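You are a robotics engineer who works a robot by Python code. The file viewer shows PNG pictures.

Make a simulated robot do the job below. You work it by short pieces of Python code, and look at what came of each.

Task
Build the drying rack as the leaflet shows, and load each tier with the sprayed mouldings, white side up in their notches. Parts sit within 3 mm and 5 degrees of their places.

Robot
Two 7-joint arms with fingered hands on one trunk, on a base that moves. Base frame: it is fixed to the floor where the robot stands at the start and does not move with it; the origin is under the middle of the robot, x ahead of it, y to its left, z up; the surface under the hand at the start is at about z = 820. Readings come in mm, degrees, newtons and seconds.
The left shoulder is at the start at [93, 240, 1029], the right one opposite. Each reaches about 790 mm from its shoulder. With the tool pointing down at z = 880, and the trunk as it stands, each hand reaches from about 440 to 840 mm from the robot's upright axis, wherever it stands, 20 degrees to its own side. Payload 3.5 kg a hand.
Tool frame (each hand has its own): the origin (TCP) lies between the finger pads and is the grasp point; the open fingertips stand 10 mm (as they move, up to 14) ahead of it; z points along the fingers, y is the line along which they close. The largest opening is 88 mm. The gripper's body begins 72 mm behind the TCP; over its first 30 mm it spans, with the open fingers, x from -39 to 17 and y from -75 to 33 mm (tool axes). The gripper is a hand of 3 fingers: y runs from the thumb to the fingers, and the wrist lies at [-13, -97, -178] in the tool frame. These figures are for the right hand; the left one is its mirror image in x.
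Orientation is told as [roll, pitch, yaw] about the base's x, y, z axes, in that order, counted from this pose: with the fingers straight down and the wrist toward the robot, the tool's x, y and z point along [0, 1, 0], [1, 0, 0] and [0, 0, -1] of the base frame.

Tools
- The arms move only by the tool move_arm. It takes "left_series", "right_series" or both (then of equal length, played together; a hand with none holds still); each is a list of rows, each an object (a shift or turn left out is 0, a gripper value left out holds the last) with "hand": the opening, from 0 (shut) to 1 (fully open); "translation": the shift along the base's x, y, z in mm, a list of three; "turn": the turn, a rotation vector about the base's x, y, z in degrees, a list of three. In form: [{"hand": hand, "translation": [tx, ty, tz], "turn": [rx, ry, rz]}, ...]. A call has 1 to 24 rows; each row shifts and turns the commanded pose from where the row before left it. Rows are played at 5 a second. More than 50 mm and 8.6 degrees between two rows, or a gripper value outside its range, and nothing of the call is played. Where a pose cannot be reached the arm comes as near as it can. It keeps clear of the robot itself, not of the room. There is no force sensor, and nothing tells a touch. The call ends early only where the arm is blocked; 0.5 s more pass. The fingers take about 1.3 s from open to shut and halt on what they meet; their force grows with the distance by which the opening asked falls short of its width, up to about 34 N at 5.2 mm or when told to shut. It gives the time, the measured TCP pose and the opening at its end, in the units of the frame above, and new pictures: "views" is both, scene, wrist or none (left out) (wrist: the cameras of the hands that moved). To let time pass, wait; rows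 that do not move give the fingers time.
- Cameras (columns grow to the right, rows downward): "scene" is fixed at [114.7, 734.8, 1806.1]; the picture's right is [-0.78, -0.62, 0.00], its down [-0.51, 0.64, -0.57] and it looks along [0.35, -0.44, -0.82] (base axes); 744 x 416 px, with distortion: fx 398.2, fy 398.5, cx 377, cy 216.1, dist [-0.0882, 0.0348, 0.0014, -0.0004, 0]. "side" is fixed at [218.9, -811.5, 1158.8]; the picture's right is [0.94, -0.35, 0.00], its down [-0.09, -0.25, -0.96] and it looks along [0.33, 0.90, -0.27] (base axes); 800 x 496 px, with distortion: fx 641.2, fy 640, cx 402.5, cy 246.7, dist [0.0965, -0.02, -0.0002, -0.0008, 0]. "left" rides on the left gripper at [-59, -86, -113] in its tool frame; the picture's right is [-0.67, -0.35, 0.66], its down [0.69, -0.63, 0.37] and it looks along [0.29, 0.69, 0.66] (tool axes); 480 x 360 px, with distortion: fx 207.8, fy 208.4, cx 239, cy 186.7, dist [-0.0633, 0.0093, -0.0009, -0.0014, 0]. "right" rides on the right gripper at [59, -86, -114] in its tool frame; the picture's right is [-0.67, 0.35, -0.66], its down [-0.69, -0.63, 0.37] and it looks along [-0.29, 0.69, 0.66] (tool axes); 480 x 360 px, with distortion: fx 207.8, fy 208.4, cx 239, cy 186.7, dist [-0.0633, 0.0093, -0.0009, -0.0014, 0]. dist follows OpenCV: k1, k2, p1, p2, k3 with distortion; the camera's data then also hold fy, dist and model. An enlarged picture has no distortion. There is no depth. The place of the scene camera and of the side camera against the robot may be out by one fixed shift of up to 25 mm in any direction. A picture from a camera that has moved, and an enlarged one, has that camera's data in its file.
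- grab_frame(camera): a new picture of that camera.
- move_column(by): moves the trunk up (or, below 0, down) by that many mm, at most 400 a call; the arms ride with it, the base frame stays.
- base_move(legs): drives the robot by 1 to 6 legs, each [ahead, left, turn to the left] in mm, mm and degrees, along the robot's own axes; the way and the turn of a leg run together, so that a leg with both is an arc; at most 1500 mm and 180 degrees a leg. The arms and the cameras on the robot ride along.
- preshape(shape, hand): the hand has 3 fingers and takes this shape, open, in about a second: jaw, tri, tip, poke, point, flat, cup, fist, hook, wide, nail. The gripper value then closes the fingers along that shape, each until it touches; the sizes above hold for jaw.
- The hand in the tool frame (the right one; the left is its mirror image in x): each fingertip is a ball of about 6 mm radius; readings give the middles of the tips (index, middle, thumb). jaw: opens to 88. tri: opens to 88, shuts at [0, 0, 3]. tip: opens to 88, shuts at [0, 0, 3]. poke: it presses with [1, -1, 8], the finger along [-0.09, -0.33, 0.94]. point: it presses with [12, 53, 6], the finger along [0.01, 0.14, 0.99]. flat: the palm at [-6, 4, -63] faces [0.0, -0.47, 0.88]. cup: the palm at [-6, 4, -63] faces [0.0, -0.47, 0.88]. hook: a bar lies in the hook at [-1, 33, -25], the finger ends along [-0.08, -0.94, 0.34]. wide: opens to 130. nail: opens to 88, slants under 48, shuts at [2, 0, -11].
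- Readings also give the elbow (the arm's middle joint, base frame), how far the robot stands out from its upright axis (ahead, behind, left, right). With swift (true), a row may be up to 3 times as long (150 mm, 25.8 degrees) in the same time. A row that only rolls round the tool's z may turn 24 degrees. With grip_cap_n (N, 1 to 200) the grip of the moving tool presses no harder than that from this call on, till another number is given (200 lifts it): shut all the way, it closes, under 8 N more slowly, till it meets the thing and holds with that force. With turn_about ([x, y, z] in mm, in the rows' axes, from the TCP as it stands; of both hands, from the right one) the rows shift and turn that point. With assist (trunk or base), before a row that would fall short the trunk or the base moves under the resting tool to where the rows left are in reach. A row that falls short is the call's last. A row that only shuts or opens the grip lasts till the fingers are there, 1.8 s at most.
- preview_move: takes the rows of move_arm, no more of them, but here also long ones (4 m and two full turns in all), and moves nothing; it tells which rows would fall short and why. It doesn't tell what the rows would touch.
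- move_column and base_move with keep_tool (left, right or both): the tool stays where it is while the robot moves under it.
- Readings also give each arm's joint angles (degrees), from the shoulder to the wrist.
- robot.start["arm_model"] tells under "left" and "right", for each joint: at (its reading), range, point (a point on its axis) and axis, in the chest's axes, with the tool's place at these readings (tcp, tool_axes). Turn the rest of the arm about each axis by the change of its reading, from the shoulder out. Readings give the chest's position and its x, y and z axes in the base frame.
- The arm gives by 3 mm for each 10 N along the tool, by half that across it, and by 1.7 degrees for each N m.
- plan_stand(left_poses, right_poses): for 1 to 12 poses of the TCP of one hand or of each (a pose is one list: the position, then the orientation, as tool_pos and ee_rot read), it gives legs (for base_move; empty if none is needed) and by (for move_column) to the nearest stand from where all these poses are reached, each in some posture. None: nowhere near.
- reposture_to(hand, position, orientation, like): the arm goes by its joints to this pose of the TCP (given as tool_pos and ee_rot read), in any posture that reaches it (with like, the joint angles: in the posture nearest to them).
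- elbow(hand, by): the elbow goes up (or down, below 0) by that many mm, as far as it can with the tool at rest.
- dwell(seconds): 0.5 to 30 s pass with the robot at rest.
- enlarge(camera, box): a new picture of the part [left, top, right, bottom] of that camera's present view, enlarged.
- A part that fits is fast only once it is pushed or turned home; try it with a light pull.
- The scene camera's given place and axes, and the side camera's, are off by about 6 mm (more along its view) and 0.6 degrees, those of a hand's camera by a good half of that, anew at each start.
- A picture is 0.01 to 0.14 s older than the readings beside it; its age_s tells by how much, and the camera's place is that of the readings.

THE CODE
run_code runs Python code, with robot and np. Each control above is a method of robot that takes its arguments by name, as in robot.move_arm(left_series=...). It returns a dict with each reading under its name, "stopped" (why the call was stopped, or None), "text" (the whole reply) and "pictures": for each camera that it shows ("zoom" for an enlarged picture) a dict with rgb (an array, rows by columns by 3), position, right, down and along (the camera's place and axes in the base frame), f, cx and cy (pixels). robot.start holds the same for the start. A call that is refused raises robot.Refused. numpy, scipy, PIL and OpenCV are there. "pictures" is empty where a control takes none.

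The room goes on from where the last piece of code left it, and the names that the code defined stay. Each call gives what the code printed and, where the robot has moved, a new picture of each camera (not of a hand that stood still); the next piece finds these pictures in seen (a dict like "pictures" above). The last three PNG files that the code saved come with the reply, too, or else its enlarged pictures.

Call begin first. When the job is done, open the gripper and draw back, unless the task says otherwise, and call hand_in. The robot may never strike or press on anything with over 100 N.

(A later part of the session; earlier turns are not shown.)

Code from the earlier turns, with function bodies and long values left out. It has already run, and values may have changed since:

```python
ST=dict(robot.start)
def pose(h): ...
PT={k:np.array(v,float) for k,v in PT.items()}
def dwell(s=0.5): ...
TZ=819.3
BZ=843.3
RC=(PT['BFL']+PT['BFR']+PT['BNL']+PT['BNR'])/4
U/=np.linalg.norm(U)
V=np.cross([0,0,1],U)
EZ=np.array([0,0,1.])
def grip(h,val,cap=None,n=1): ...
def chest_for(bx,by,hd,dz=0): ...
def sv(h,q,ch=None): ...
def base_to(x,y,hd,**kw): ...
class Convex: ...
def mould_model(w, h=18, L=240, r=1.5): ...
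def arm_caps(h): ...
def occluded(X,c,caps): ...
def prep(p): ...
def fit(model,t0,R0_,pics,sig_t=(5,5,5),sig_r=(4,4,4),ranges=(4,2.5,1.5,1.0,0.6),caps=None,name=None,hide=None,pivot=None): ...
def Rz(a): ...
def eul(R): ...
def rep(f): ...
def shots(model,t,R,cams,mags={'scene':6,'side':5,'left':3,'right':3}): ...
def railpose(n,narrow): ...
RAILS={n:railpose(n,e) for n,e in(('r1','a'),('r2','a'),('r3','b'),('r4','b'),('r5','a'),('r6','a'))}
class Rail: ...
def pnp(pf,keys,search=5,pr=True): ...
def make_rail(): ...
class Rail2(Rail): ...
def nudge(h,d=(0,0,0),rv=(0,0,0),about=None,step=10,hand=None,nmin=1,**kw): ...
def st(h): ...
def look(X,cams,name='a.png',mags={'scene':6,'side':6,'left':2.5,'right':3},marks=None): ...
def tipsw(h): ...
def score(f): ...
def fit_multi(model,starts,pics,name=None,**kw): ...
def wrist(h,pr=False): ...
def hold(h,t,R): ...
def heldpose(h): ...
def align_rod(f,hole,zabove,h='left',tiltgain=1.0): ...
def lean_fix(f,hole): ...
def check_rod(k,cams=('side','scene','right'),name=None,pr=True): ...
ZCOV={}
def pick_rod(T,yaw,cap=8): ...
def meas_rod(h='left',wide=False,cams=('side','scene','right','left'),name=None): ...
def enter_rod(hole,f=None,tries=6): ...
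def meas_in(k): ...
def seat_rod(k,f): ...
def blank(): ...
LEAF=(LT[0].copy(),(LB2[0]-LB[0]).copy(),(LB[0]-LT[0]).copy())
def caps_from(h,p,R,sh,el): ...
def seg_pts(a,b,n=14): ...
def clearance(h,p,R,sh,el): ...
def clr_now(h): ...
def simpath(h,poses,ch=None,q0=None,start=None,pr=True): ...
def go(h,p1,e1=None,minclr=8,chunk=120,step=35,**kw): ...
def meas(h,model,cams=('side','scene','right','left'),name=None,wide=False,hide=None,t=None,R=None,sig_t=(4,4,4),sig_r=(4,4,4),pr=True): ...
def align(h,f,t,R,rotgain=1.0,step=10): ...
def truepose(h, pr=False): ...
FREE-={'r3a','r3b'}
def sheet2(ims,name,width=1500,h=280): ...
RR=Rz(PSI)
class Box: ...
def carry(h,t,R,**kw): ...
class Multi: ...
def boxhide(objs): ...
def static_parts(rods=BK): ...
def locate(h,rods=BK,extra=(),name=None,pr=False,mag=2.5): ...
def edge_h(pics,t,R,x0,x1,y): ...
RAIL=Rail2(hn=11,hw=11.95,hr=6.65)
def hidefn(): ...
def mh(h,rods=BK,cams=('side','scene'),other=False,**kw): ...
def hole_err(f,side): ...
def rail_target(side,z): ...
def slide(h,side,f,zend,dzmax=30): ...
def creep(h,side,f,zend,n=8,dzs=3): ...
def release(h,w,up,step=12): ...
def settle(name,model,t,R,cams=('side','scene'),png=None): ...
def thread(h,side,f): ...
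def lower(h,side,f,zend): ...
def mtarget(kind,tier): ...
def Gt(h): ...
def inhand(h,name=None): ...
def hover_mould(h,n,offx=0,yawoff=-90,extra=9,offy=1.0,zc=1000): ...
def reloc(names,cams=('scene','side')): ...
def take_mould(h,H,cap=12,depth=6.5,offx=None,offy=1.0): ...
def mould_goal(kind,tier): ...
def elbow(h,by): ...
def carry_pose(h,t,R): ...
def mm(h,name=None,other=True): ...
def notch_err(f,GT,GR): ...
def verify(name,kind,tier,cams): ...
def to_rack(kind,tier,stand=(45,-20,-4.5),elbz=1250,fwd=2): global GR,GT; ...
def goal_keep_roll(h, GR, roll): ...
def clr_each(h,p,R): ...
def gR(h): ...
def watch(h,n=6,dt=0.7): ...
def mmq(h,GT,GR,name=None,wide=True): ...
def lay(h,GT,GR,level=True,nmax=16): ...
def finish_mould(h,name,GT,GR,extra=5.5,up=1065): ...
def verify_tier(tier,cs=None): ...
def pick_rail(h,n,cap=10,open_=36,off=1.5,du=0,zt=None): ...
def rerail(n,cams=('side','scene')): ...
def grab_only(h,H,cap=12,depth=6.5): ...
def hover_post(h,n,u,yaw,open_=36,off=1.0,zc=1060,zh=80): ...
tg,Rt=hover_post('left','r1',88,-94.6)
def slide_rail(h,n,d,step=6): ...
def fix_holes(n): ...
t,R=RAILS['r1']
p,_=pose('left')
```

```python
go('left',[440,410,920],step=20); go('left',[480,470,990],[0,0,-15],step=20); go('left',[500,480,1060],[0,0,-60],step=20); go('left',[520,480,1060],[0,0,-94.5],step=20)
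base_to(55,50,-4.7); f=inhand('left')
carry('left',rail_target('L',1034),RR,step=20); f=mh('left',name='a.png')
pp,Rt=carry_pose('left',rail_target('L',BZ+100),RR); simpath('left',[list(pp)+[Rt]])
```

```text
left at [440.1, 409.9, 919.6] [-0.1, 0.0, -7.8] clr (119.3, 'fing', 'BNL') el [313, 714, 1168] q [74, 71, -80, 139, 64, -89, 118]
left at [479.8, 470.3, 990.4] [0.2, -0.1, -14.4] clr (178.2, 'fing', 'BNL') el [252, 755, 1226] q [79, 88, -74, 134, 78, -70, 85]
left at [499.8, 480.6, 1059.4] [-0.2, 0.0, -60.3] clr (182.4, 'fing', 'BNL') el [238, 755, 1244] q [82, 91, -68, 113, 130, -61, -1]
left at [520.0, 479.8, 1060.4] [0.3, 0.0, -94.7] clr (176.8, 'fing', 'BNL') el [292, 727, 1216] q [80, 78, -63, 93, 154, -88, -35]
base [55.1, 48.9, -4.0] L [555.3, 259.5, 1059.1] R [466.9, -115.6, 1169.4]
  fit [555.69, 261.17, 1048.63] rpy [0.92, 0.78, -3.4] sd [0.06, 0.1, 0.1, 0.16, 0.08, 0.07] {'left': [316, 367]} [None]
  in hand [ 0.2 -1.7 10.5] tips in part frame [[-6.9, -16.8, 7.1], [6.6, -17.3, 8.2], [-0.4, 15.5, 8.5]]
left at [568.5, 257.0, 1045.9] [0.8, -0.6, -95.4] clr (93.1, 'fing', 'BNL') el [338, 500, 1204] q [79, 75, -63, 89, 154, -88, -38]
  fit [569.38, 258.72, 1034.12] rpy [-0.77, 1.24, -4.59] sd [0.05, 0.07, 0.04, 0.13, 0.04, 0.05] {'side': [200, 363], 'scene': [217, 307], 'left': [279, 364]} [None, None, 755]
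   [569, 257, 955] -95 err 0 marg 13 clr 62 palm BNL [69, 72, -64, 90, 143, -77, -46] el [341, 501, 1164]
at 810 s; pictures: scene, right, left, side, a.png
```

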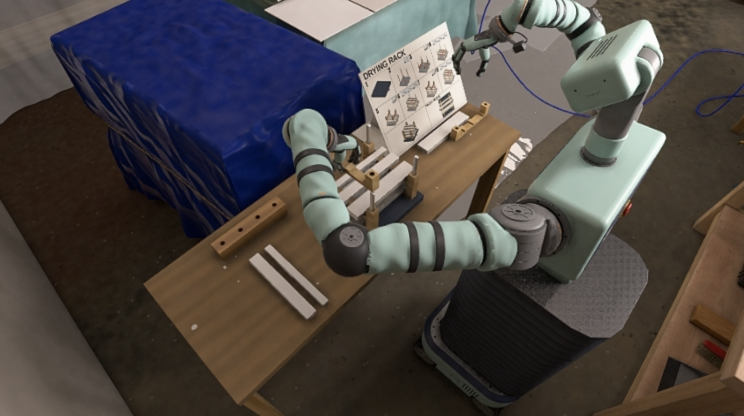

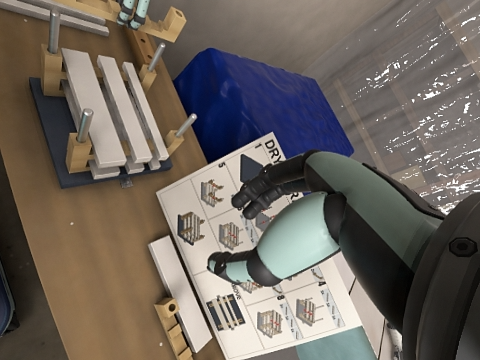

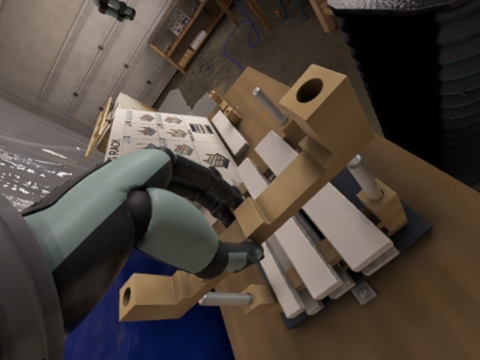

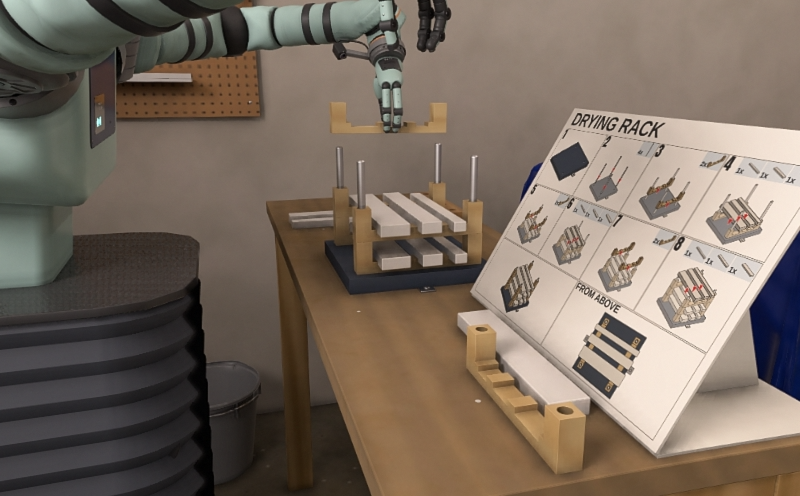

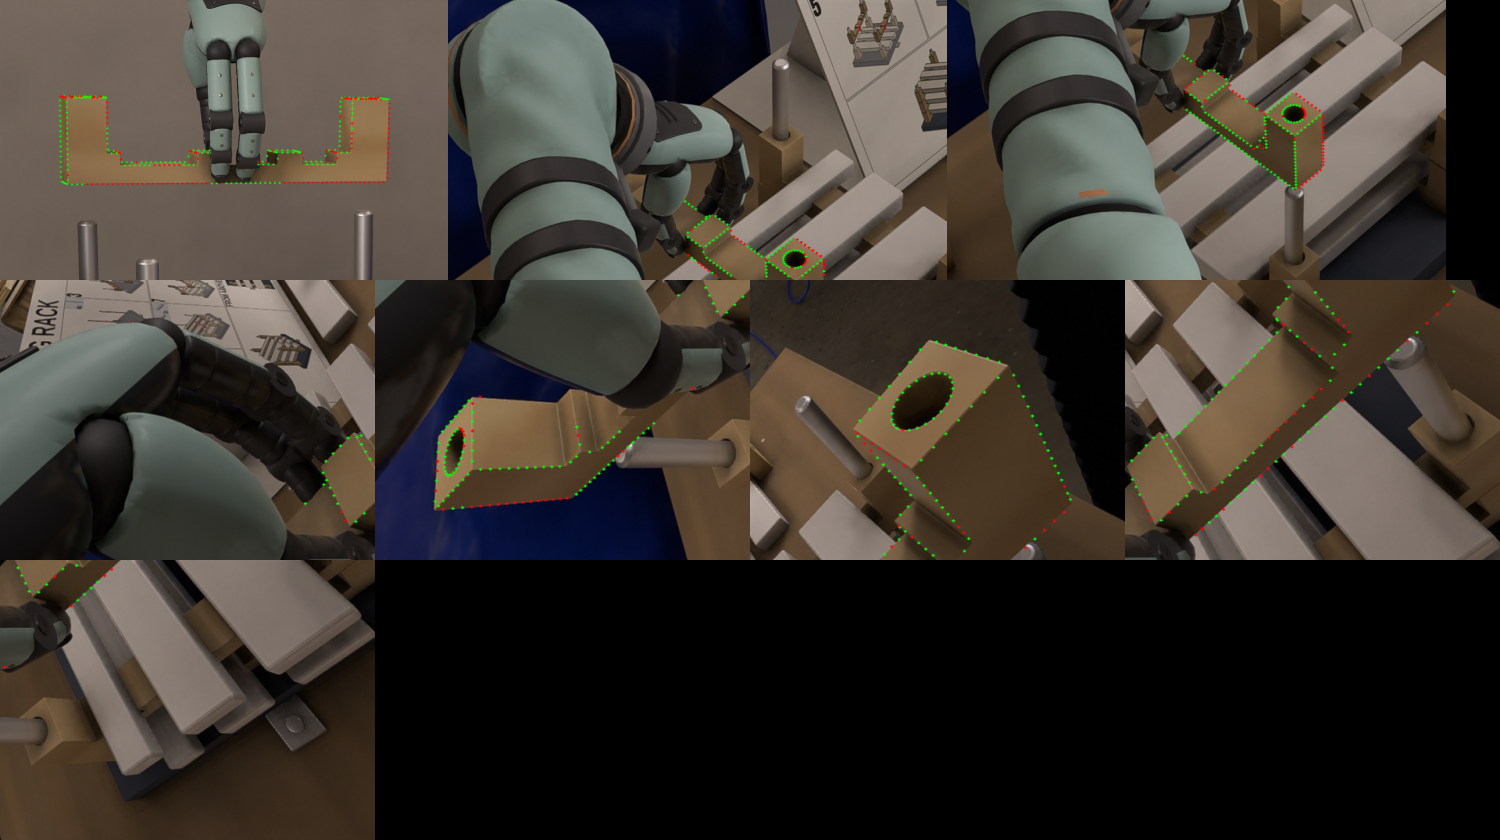

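```python
f=thread('left','L',f); f=lower('left','L',f,BZ+100); look(rail_target('L',BZ+110),['side','scene','right'],mags={'side':6,'scene':7,'right':2.5})
```

```text
fit [569.9, 258.44, 1021.26] rpy [-0.3, -0.03, -4.59] sd [0.05, 0.09, 0.05, 0.16, 0.04, 0.04] {'side': [208, 359], 'scene': [43, 315], 'left': [269, 352]} [None, None, 566]
  fit [570.38, 257.85, 1017.24] rpy [-0.42, -0.04, -4.62] sd [0.06, 0.07, 0.05, 0.13, 0.04, 0.04] {'side': [205, 363], 'scene': [218, 314], 'left': [238, 361]} [None, None, 901]
   holes [[0.2, -0.6, 1017.3], [-0.1, -0.2, 1017.2]]
  fit [570.32, 258.3, 1008.7] rpy [-0.56, 0.05, -4.55] sd [0.07, 0.08, 0.05, 0.14, 0.04, 0.05] {'side': [208, 365], 'scene': [228, 313], 'left': [186, 358]} [None, None, 974]
   went 8.5 pitch 0.05
   z 986.1 asked 22.0 went 22.6 off [0.5, -0.1] rpy [0.21, -0.33, 0.08] (71.6, 'fing', 'BFL') {'side': 217, 'scene': 163, 'left': 151}
   z 965.8 asked 22.0 went 20.3 off [-0.9, 0.4] rpy [-0.1, 0.09, 0.08] (68.1, 'palm', 'BNL') {'side': 247, 'scene': 229, 'left': 150}
   z 953.9 asked 10.5 went 11.9 off [-0.4, -0.3] rpy [-0.25, -0.29, 0.01] (63.0, 'palm', 'BFL') {'side': 193, 'scene': 209, 'left': 178}
   z 949.5 asked 4.0 went 4.4 off [0.2, 0.1] rpy [0.36, 0.11, 0.05] (62.2, 'palm', 'BFL') {'side': 189, 'scene': 167, 'left': 244}
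   z 945.7 asked 4.0 went 3.9 off [-0.4, -0.2] rpy [0.28, 0.02, 0.0] (62.0, 'palm', 'BFL') {'side': 197, 'scene': 216, 'left': 238}
   z 943.8 asked 2.4 went 1.8 off [0.1, -0.2] rpy [0.32, 0.03, 0.1] (60.4, 'palm', 'BFL') {'side': 196, 'scene': 189, 'left': 203}
at 819 s; pictures: scene, left, side, a.png
```

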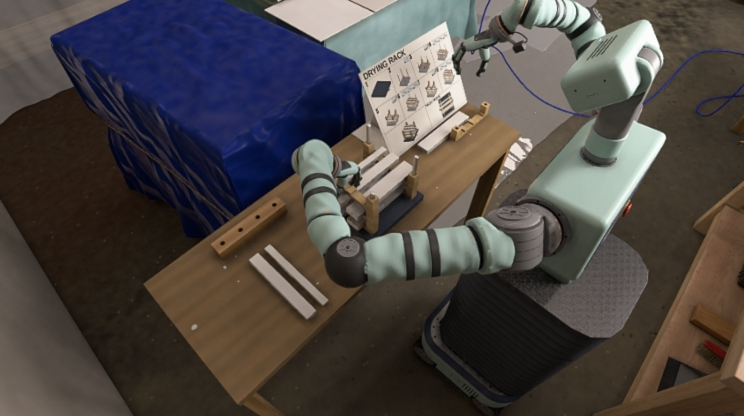

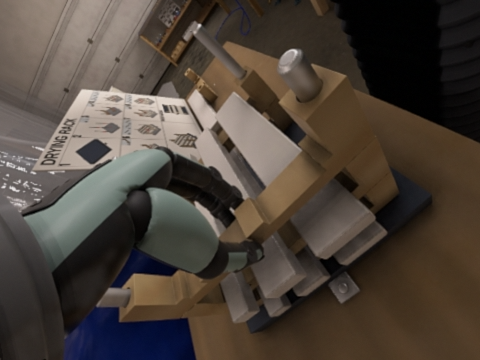

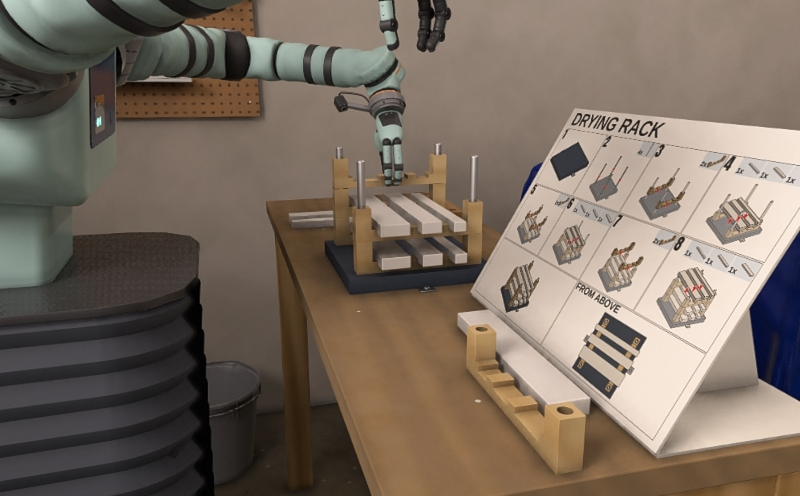

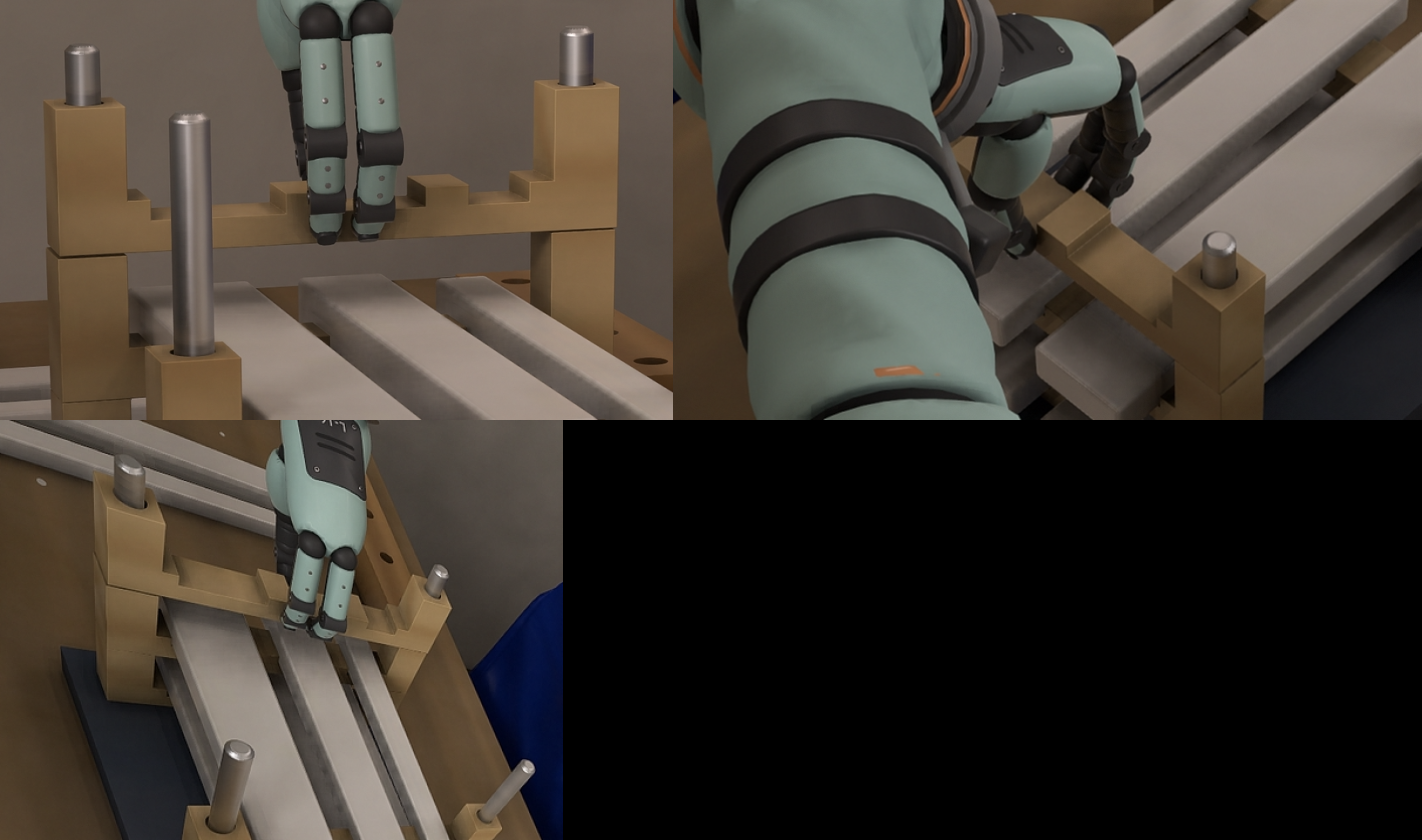

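```python
nudge('left',[0,0,-0.6]); release('left',38,1075); go('left',[540,300,1170],[0,0,-30]); settle('L3',RAIL,rail_target('L',BZ+100),RR); ZCOV['BFL']=ZCOV['BNL']=BZ+150
print(LEAF, [((x-RC)@RR).round(1) for x in (LEAF[0],LEAF[0]+LEAF[1],LEAF[0]+LEAF[2])])
t,R=RAILS['r6']; pb=t-R[:,0]*88; pc=t-U*55
for stand in[(20,-150),(20,-220),(20,-280)]:
    ch=chest_for(stand[0],stand[1],-4.7); print(stand)
    simpath('right',[[pb[0],pb[1],1060,0,0,-4.6],[pb[0],pb[1],860,0,0,-4.6],[pb[0]-55,pb[1]+4,860,0,0,-4.6]],ch=ch)
    simpath('left',[[pc[0],pc[1],1060,0,0,-4.6],[pc[0],pc[1],830,0,0,-4.6]],ch=ch)
```

```text
left at [572.2, 258.8, 1076.2] [2.1, 0.6, -95.5] clr (111.2, 'fing', 'BFL') el [343, 500, 1215] q [82, 75, -61, 89, 154, -92, -34]
left at [540.0, 299.3, 1170.2] [0.0, -0.2, -30.1] clr (187.6, 'thumb', 'BNL') el [246, 542, 1283] q [95, 97, -64, 114, 125, -77, 39]
  fit [570.08, 258.18, 943.28] rpy [0.0, 0.0, -4.27] sd [0.12, 0.28, 0.07, 0.21, 0.05, 0.22] {'side': [224, 342], 'scene': [94, 174]} [None, None]
L3 error (fwd,left,up) [-0.23, -0.23, -0.02] deg [0.0, 0.0, 0.19]
(array([ 754.5,   -7.6, 1084.3]), array([ -34.2, -420. ,   -0.5]), array([-148.4,   13.5, -260.1])) [array([ 204.3, -165.7,  241. ]), array([ 202.9, -587.2,  240.5]), array([  55.3, -163.9,  -19.1])]
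(20, -150)
   [495, -394, 1060] -4 err 0 marg 19 clr 152 fing leaflet [74, 70, -51, 121, 94, -101, 97] el [241, -636, 1190]
   [495, -394, 860] -4 err 0 marg 22 clr 53 fing leaflet [51, 59, -59, 115, 57, -83, 94] el [224, -626, 1074]
   [440, -390, 860] -4 err 0 marg 17 clr 77 fing leaflet [46, 64, -60, 127, 54, -88, 102] el [199, -642, 1075]
   [446, -302, 1060] -4 err 0 marg 20 clr 172 thumb BNR [118, 21, -86, 96, 104, -99, 134] el [376, -2, 1299]
   [446, -302, 830] -4 err 0 marg 30 clr 88 fing leaflet [95, 7, -102, 85, 73, -86, 140] el [383, -33, 1147]
(20, -220)
   [495, -394, 1060] -4 err 0 marg 19 clr 152 fing leaflet [83, 60, -59, 120, 95, -108, 110] el [289, -662, 1199]
   [495, -394, 860] -4 err 0 marg 23 clr 53 fing leaflet [60, 50, -68, 114, 58, -91, 107] el [270, -654, 1074]
   [440, -390, 860] -4 err 0 marg 19 clr 77 fing leaflet [57, 53, -70, 125, 57, -99, 116] el [255, -667, 1068]
   [446, -302, 1060] -4 err 0 marg 18 clr 191 thumb BNR [115, 33, -86, 111, 102, -100, 136] el [385, -4, 1303]
   [446, -302, 830] -4 err 0 marg 28 clr 88 fing leaflet [90, 19, -102, 101, 68, -91, 144] el [401, -33, 1144]
(20, -280)
   [495, -394, 1060] -4 err 0 marg 20 clr 152 fing leaflet [90, 50, -65, 116, 96, -111, 119] el [322, -675, 1210]
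   [495, -394, 860] -4 err 0 marg 27 clr 53 fing leaflet [68, 42, -75, 110, 60, -96, 116] el [307, -669, 1081]
   [440, -390, 860] -4 err 0 marg 23 clr 77 fing leaflet [65, 43, -77, 121, 61, -106, 127] el [298, -677, 1072]
   [446, -302, 1060] -4 err 0 marg 16 clr 200 fing leaflet [112, 45, -85, 121, 100, -100, 135] el [382, -3, 1299]
   [446, -302, 830] -4 err 0 marg 22 clr 88 fing leaflet [85, 31, -100, 111, 63, -93, 143] el [401, -29, 1135]
at 826 s; pictures: scene, left, side, 6370_zoom.png, 6371_zoom.png, 6372_zoom.png
```

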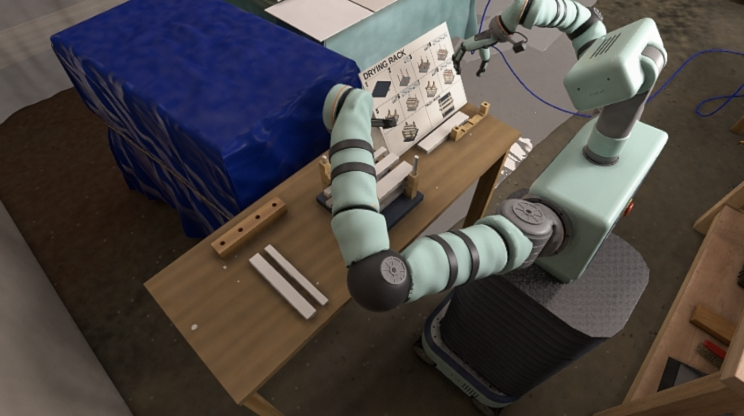

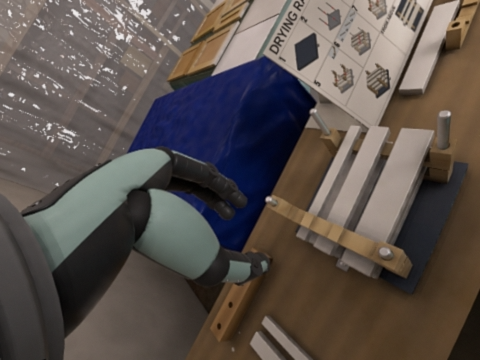

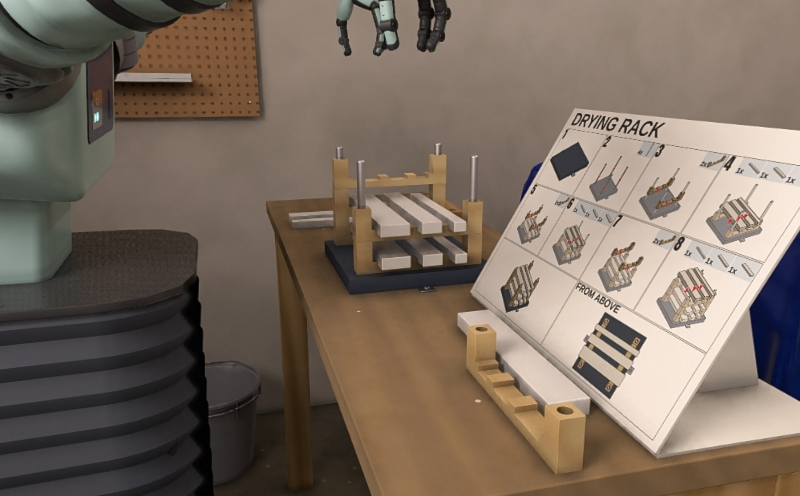

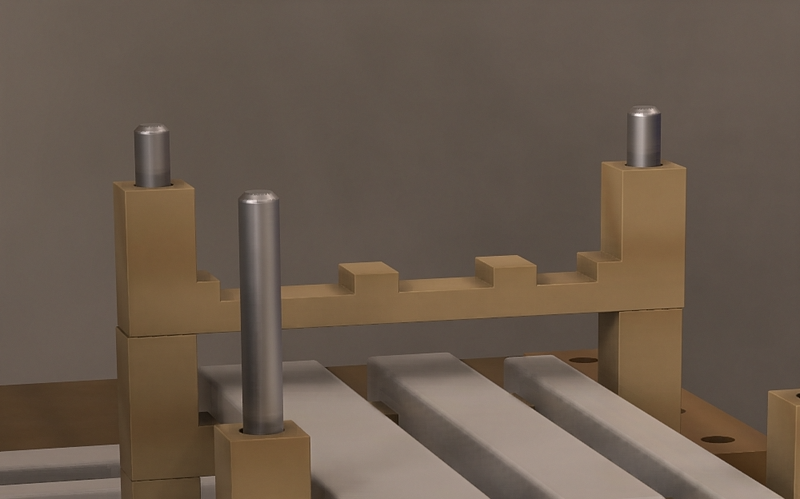

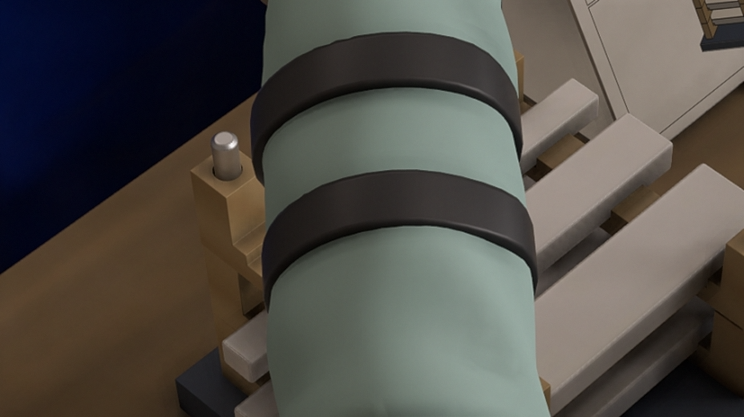

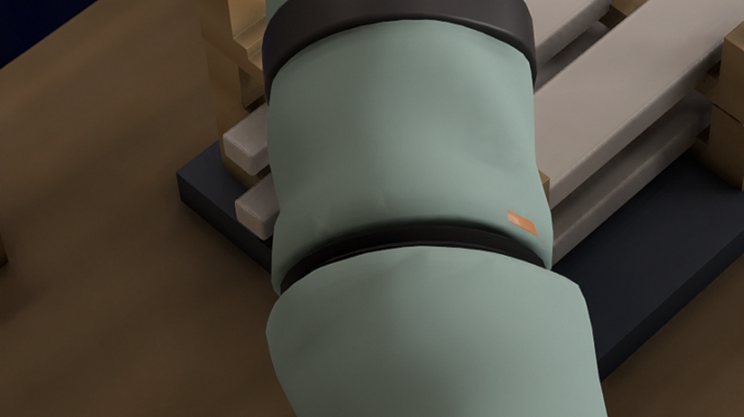

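```python
base_to(24,-210,-4.7)
tg,Rt=hover_post('right','r6',-88,-4.6)
look(tg+[0,0,50],['scene','side','right'],'b.png',mags={'scene':8,'side':3,'right':2.5})
```

```text
base [19.4, -210.2, -4.2] L [507.6, 37.8, 1169.7] R [435.4, -372.5, 1167.8]
right at [495.5, -394.2, 1061.3] [-0.3, -0.2, -4.5] clr (152.4, 'fing', 'leaflet') el [284, -663, 1203] q [83, 63, -59, 122, 95, -107, 110]
right at [495.5, -392.9, 898.1] [0.0, 0.4, -4.5] clr (70.9, 'fing', 'leaflet') el [274, -659, 1097] q [62, 55, -65, 119, 65, -95, 107]
  fit [502.81, -305.61, 817.88] rpy [-0.17, -0.15, 85.62] sd [0.07, 0.05, 0.12, 0.13, 0.11, 0.07] {'right': [537, 568]} [None]
  seen minus map [ 1.6  0.7 -1.6]
at 834 s; pictures: scene, right, left, side, a.png, b.png
```

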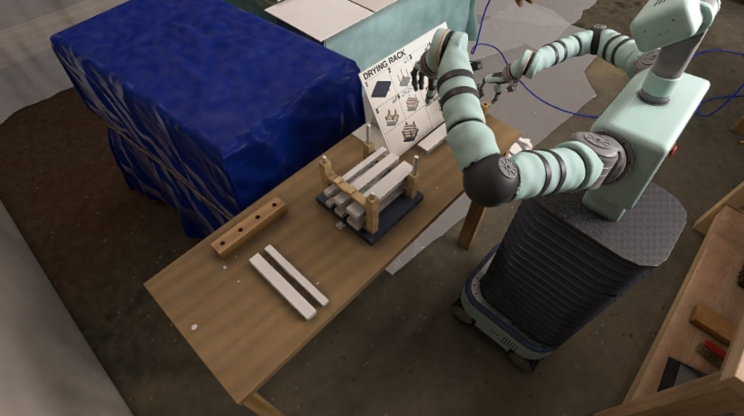

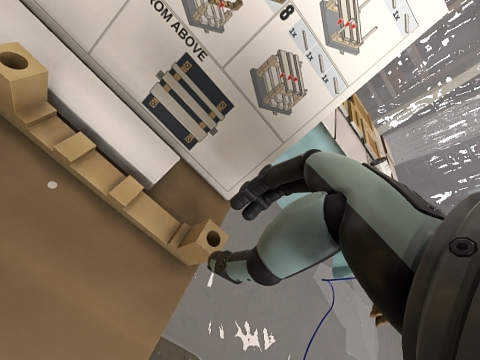

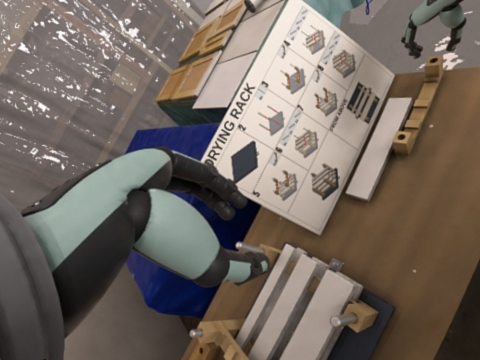

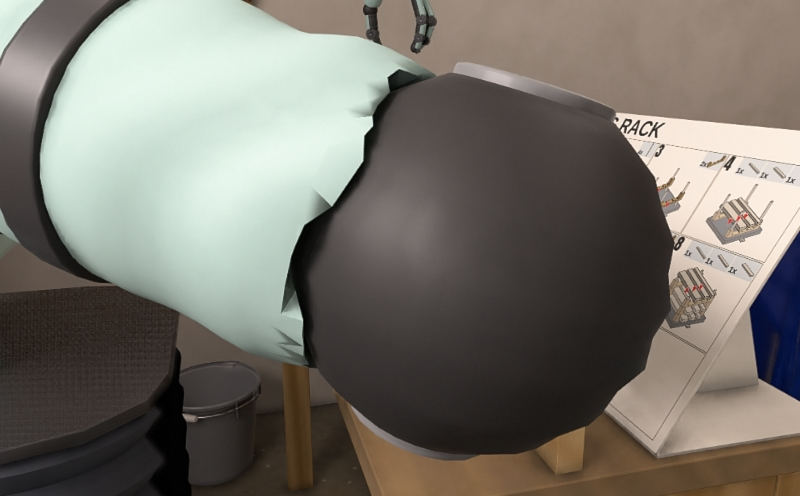

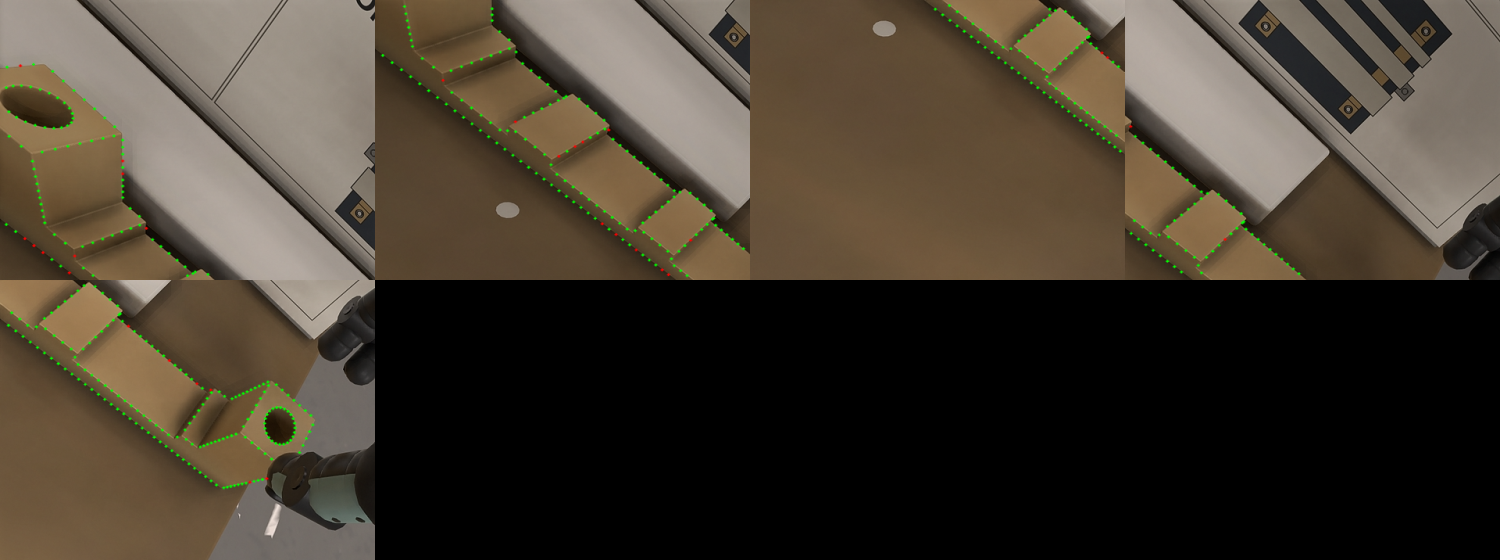

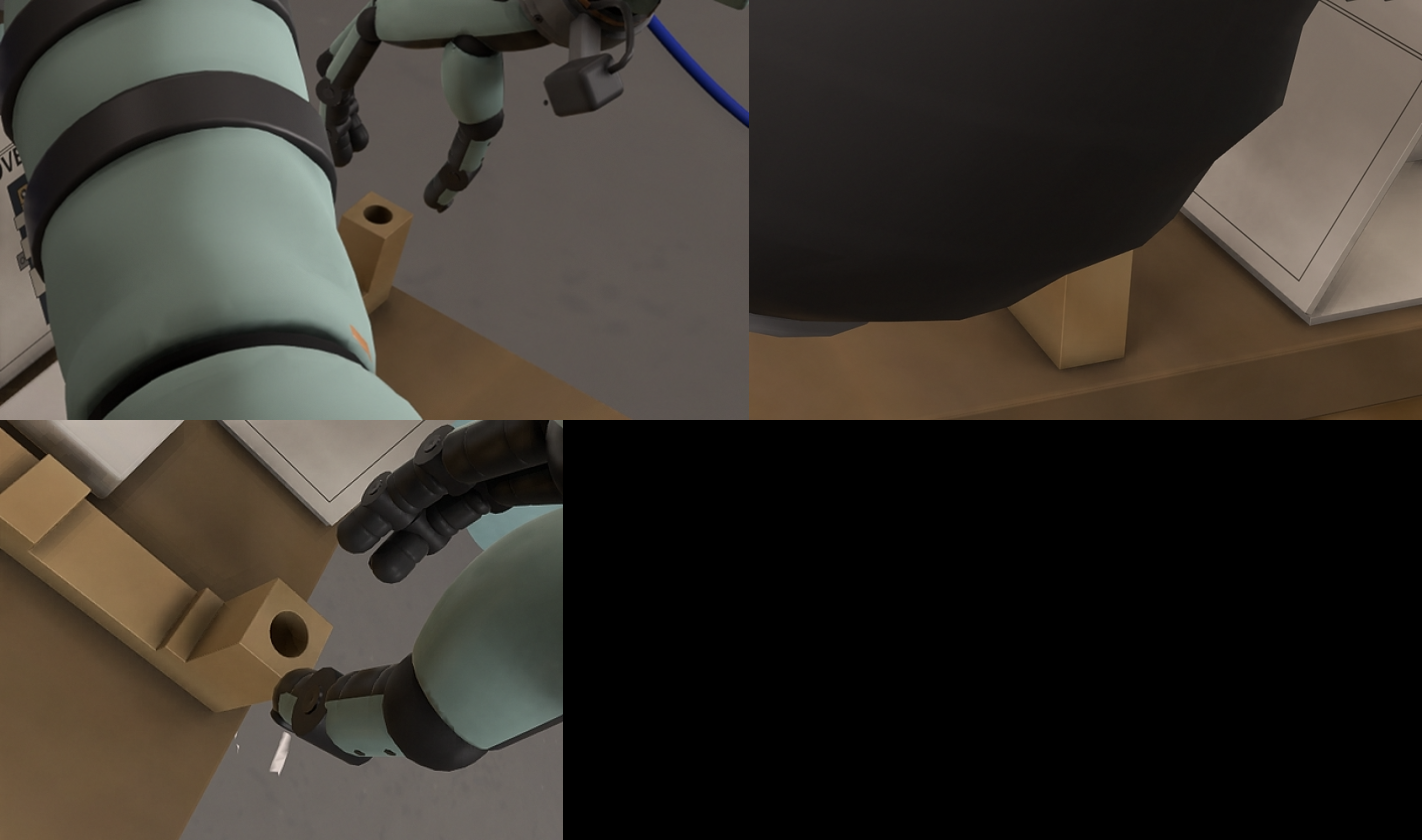

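```python
p,_=pose('right'); nudge('right',[tg[0]-p[0],tg[1]-p[1],-10]); nudge('right',[0,0,TZ+24-p[2]+10],step=7); st('right')
grip('right',0,cap=12); dwell(0.5); st('right'); assert 14<ST['right_gripper_width']<27
def slide_rail2(h,n,d,step=4):
    nudge(h,d,step=step); t,R=RAILS[n]; t=t+np.array(d)
    f=meas(None,RAIL,cams=(Gt(h),),t=t,R=R,sig_t=(3,3,1.5),sig_r=(1,1,3),wide=True,name='a.png'); tt=f['t'].copy(); tt[2]=TZ; RAILS[n]=(tt,Rz(eul(f['R'])[2])); fix_holes(n)
slide_rail2('right','r6',-U*20+V*6)
```

```text
right [496.2, -394.7, 844.6] [0.0, 0.4, -4.6] w 35.3 tips [[6.8, 22.9, 4.2], [-6.4, 24.2, 3.7], [-0.1, -25.2, 3.5]] q [56, 52, -67, 114, 55, -88, 105] el [262.5, -650.8, 1064.0]
right [495.9, -394.2, 845.0] [0.0, 0.4, -4.6] w 16.4 tips [[6.6, 13.2, 4.1], [-6.7, 13.2, 3.7], [0.4, -18.0, 2.9]] q [56, 52, -67, 114, 55, -89, 105] el [262.5, -651.4, 1067.0]
  fit [484.66, -298.38, 819.05] rpy [-0.43, 0.01, 83.81] sd [0.11, 0.06, 0.12, 0.22, 0.25, 0.13] {'right': [433, 487]} [None]
at 840 s; pictures: scene, right, side, a.png
```

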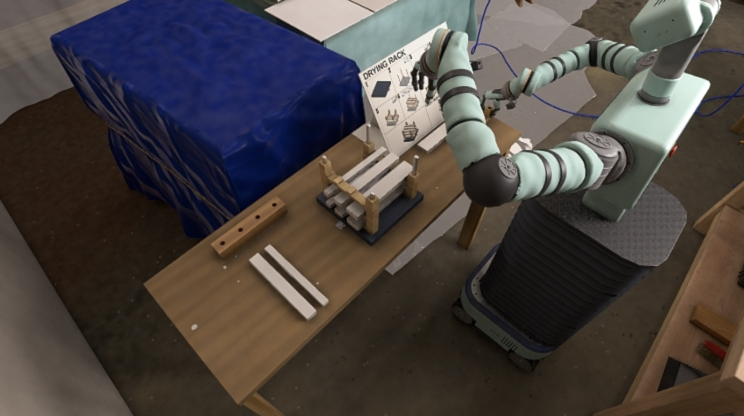

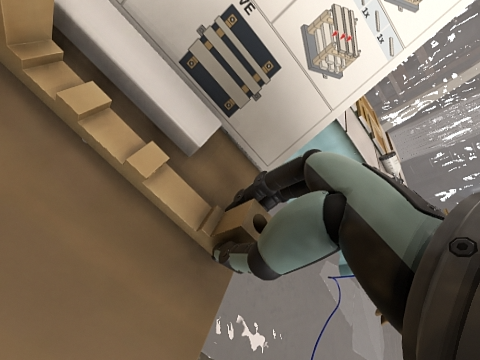

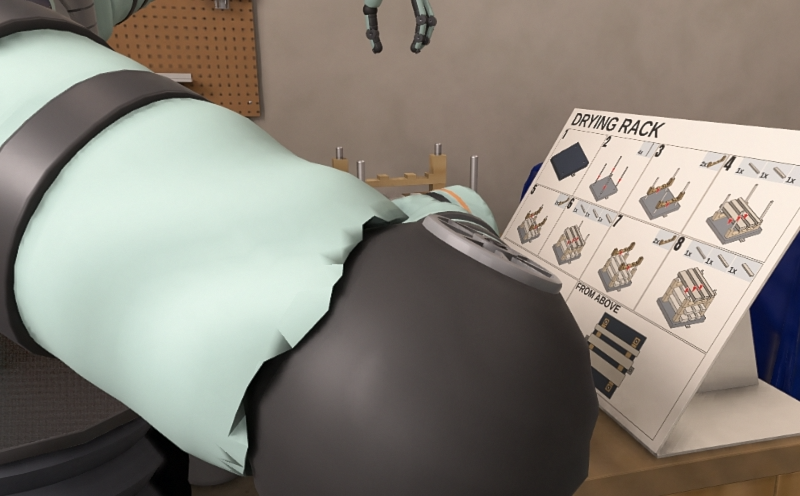

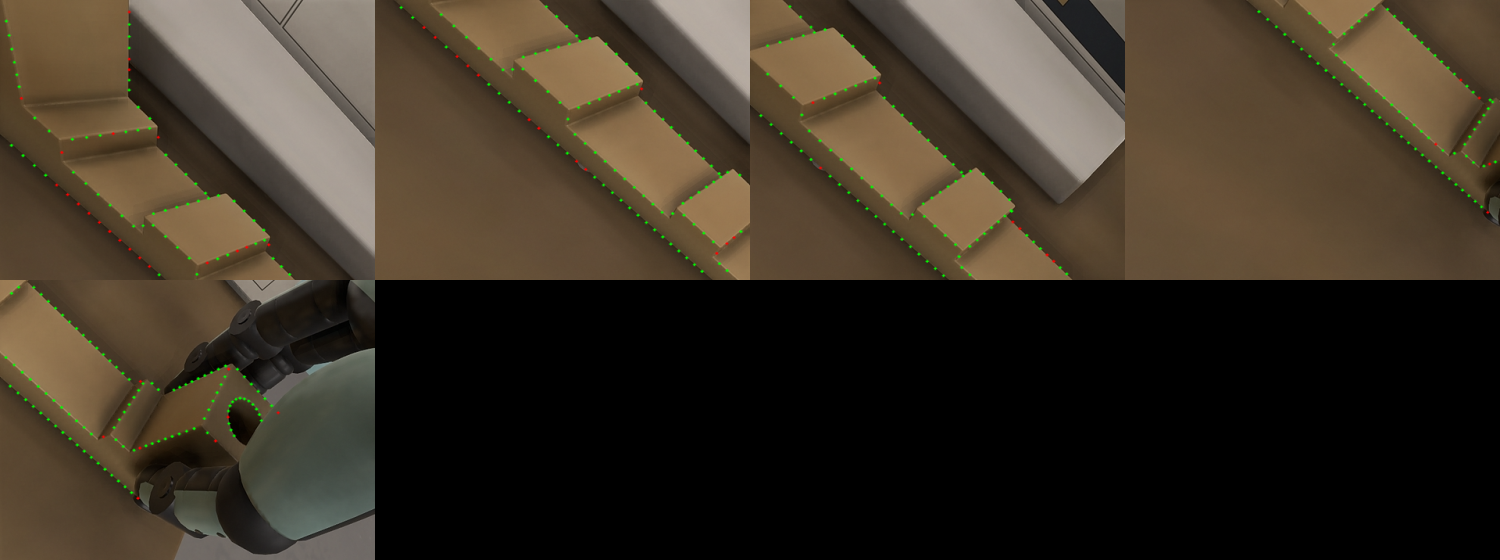

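```python
slide_rail2('right','r6',-U*30+V*20)
grip('right',38/88); nudge('right',[0,0,60],step=8); p,_=pose('right'); go('right',[p[0],p[1],1060]); go('right',[440,-470,1150],[0,0,10])
rerail('r6'); reloc(['W3']); fix_holes('r6'); print(((RAILS['r6'][0]-RC)@RR).round(1),eul(RAILS['r6'][1]))
t,R=RAILS['r6']; simpath('left',[[t[0],t[1],1100,0,0,-6],[t[0],t[1],830,0,0,-6]]); st('right')
```

```text
fit [457.32, -276.29, 819.12] rpy [0.19, 0.2, 83.87] sd [0.11, 0.06, 0.12, 0.19, 0.21, 0.13] {'right': [416, 534]} [None]
right at [449.4, -364.2, 1061.4] [0.0, 0.4, -4.6] clr (194.0, 'fing', 'leaflet') el [296, -650, 1198] q [83, 60, -57, 131, 102, -118, 125]
right at [438.7, -471.9, 1147.8] [0.0, -0.3, 10.0] clr (246.7, 'fing', 'leaflet') el [198, -722, 1220] q [72, 82, -31, 126, 116, -103, 80]
r6 moved [-3.  -0.4 -0. ] [-0.  0. 84.] {'side': [305, 434], 'scene': [6, 34]}
W3 [ 0.1  0.1 -0. ] 85.4 {'scene': [89, 129], 'side': [232, 445]}
[ -74.1 -457.3  -24. ] [-0.  0. 84.]
   [454, -277, 1100] -6 err 0 marg 20 clr 187 thumb BNR [119, 38, -84, 111, 106, -99, 129] el [374, 29, 1324]
   [454, -277, 830] -6 err 0 marg 31 clr 82 fing leaflet [90, 22, -101, 102, 65, -89, 140] el [401, -4, 1143]
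right [438.7, -471.9, 1147.8] [0.0, -0.3, 10.0] w 37.8 tips [[6.7, 24.3, 3.2], [-7.2, 24.6, 2.9], [0.3, -25.5, 3.0]] q [72, 82, -31, 126, 116, -103, 80] el [198.3, -721.8, 1220.2]
at 849 s; pictures: scene, right, side, a.png
```

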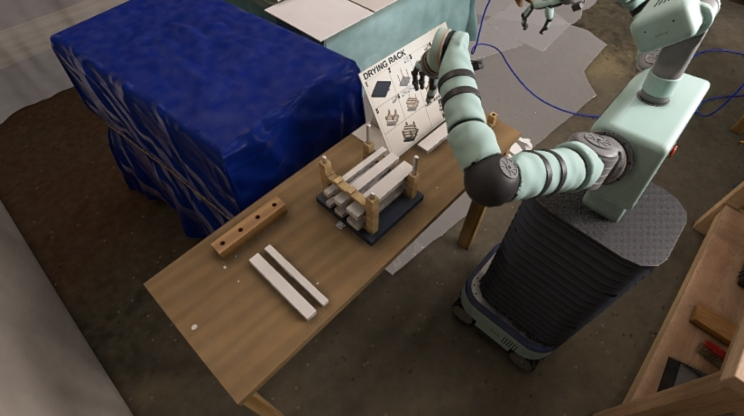

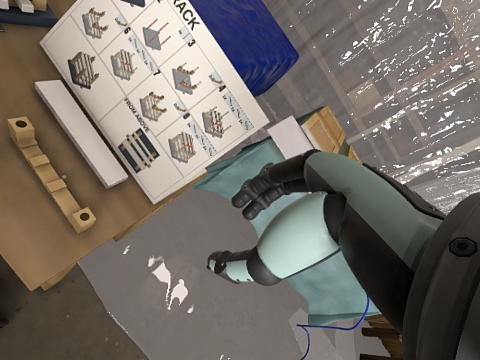

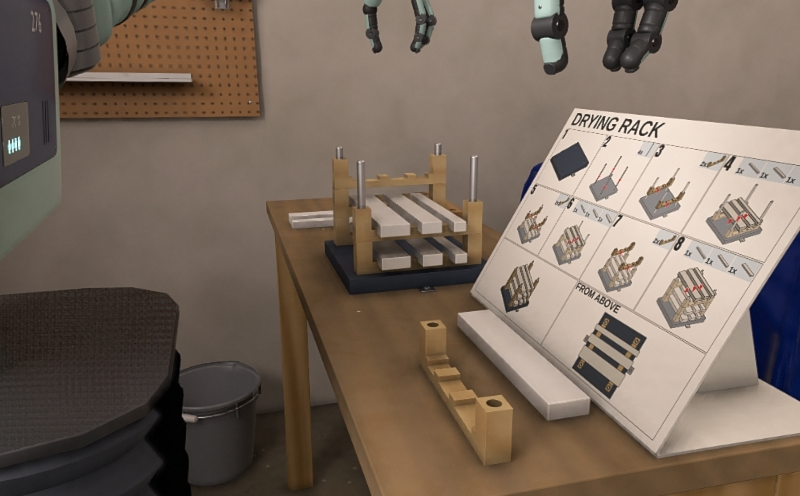

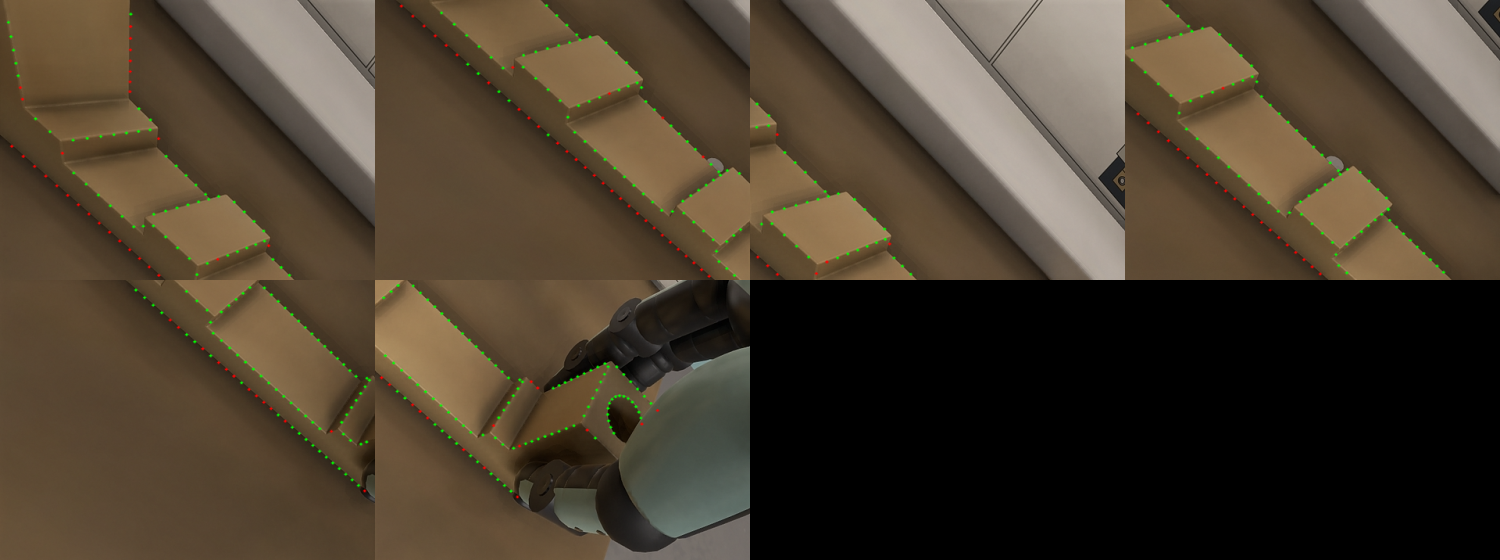

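```python
base_to(24,-165,-4.7); go('right',[400,-570,1150],[0,0,0])
t,R=RAILS['r6']; go('left',[t[0]+20,t[1]+80,1100],[0,0,-6])
f=pick_rail('left','r6',cap=10)
```

```text
base [25.0, -164.2, -4.3] L [511.7, 88.5, 1168.7] R [445.5, -421.7, 1148.1]
right at [399.7, -574.5, 1151.2] [0.5, -0.2, 0.0] clr (315.2, 'fing', 'leaflet') el [22, -661, 1333] q [48, 126, -31, 123, 126, -60, 42]
left at [473.6, -197.7, 1099.1] [0.5, -0.1, -5.9] clr (203.8, 'fing', 'leaflet') el [377, 114, 1316] q [116, 45, -83, 115, 105, -99, 126]
left at [456.4, -274.0, 1079.8] [-0.3, 0.1, -5.9] clr (203.6, 'fing', 'leaflet') el [384, 30, 1315] q [118, 30, -85, 105, 105, -98, 132]
left at [456.3, -278.8, 862.9] [-0.3, 0.1, -5.9] clr (95.5, 'fing', 'leaflet') el [400, 0, 1172] q [96, 16, -100, 98, 74, -89, 141]
  fit [454.82, -277.11, 819.64] rpy [-0.14, -0.19, 84.05] sd [0.08, 0.05, 0.11, 0.09, 0.11, 0.06] {'left': [420, 461]} [None]
  seen minus map [ 0.5 -0.4  0.4]
left [457.0, -277.3, 830.1] [0.1, -0.1, -5.9] w 35.2 tips [[-6.8, 24.5, 4.3], [7.5, 23.7, 2.9], [0.2, -24.8, 2.7]] q [93, 14, -102, 95, 69, -88, 141] el [399.2, -3.7, 1148.2]
  fit [455.39, -276.97, 819.48] rpy [-0.04, -0.15, 84.11] sd [0.1, 0.06, 0.09, 0.08, 0.13, 0.08] {'left': [346, 368]} [None]
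  TCP above rail bottom 10.6
left [457.2, -277.3, 830.2] [0.1, -0.1, -5.9] w 17.3 tips [[-8.2, 14.0, 2.5], [6.5, 14.6, 3.2], [-0.1, -18.5, 3.5]] q [93, 14, -102, 95, 69, -88, 141] el [399.2, -3.7, 1148.2]
  fit [452.51, -277.04, 880.52] rpy [-0.54, 0.64, 84.06] sd [0.09, 0.06, 0.1, 0.1, 0.18, 0.08] {'left': [304, 362]} [None]
  in hand [-0.4 -2.6 10.7] tips in part frame [[-7.9, -16.7, 7.9], [7.2, -16.4, 7.5], [0.2, 15.8, 7.4]]
at 868 s; pictures: scene, right, left, side, b.png, a.png
```

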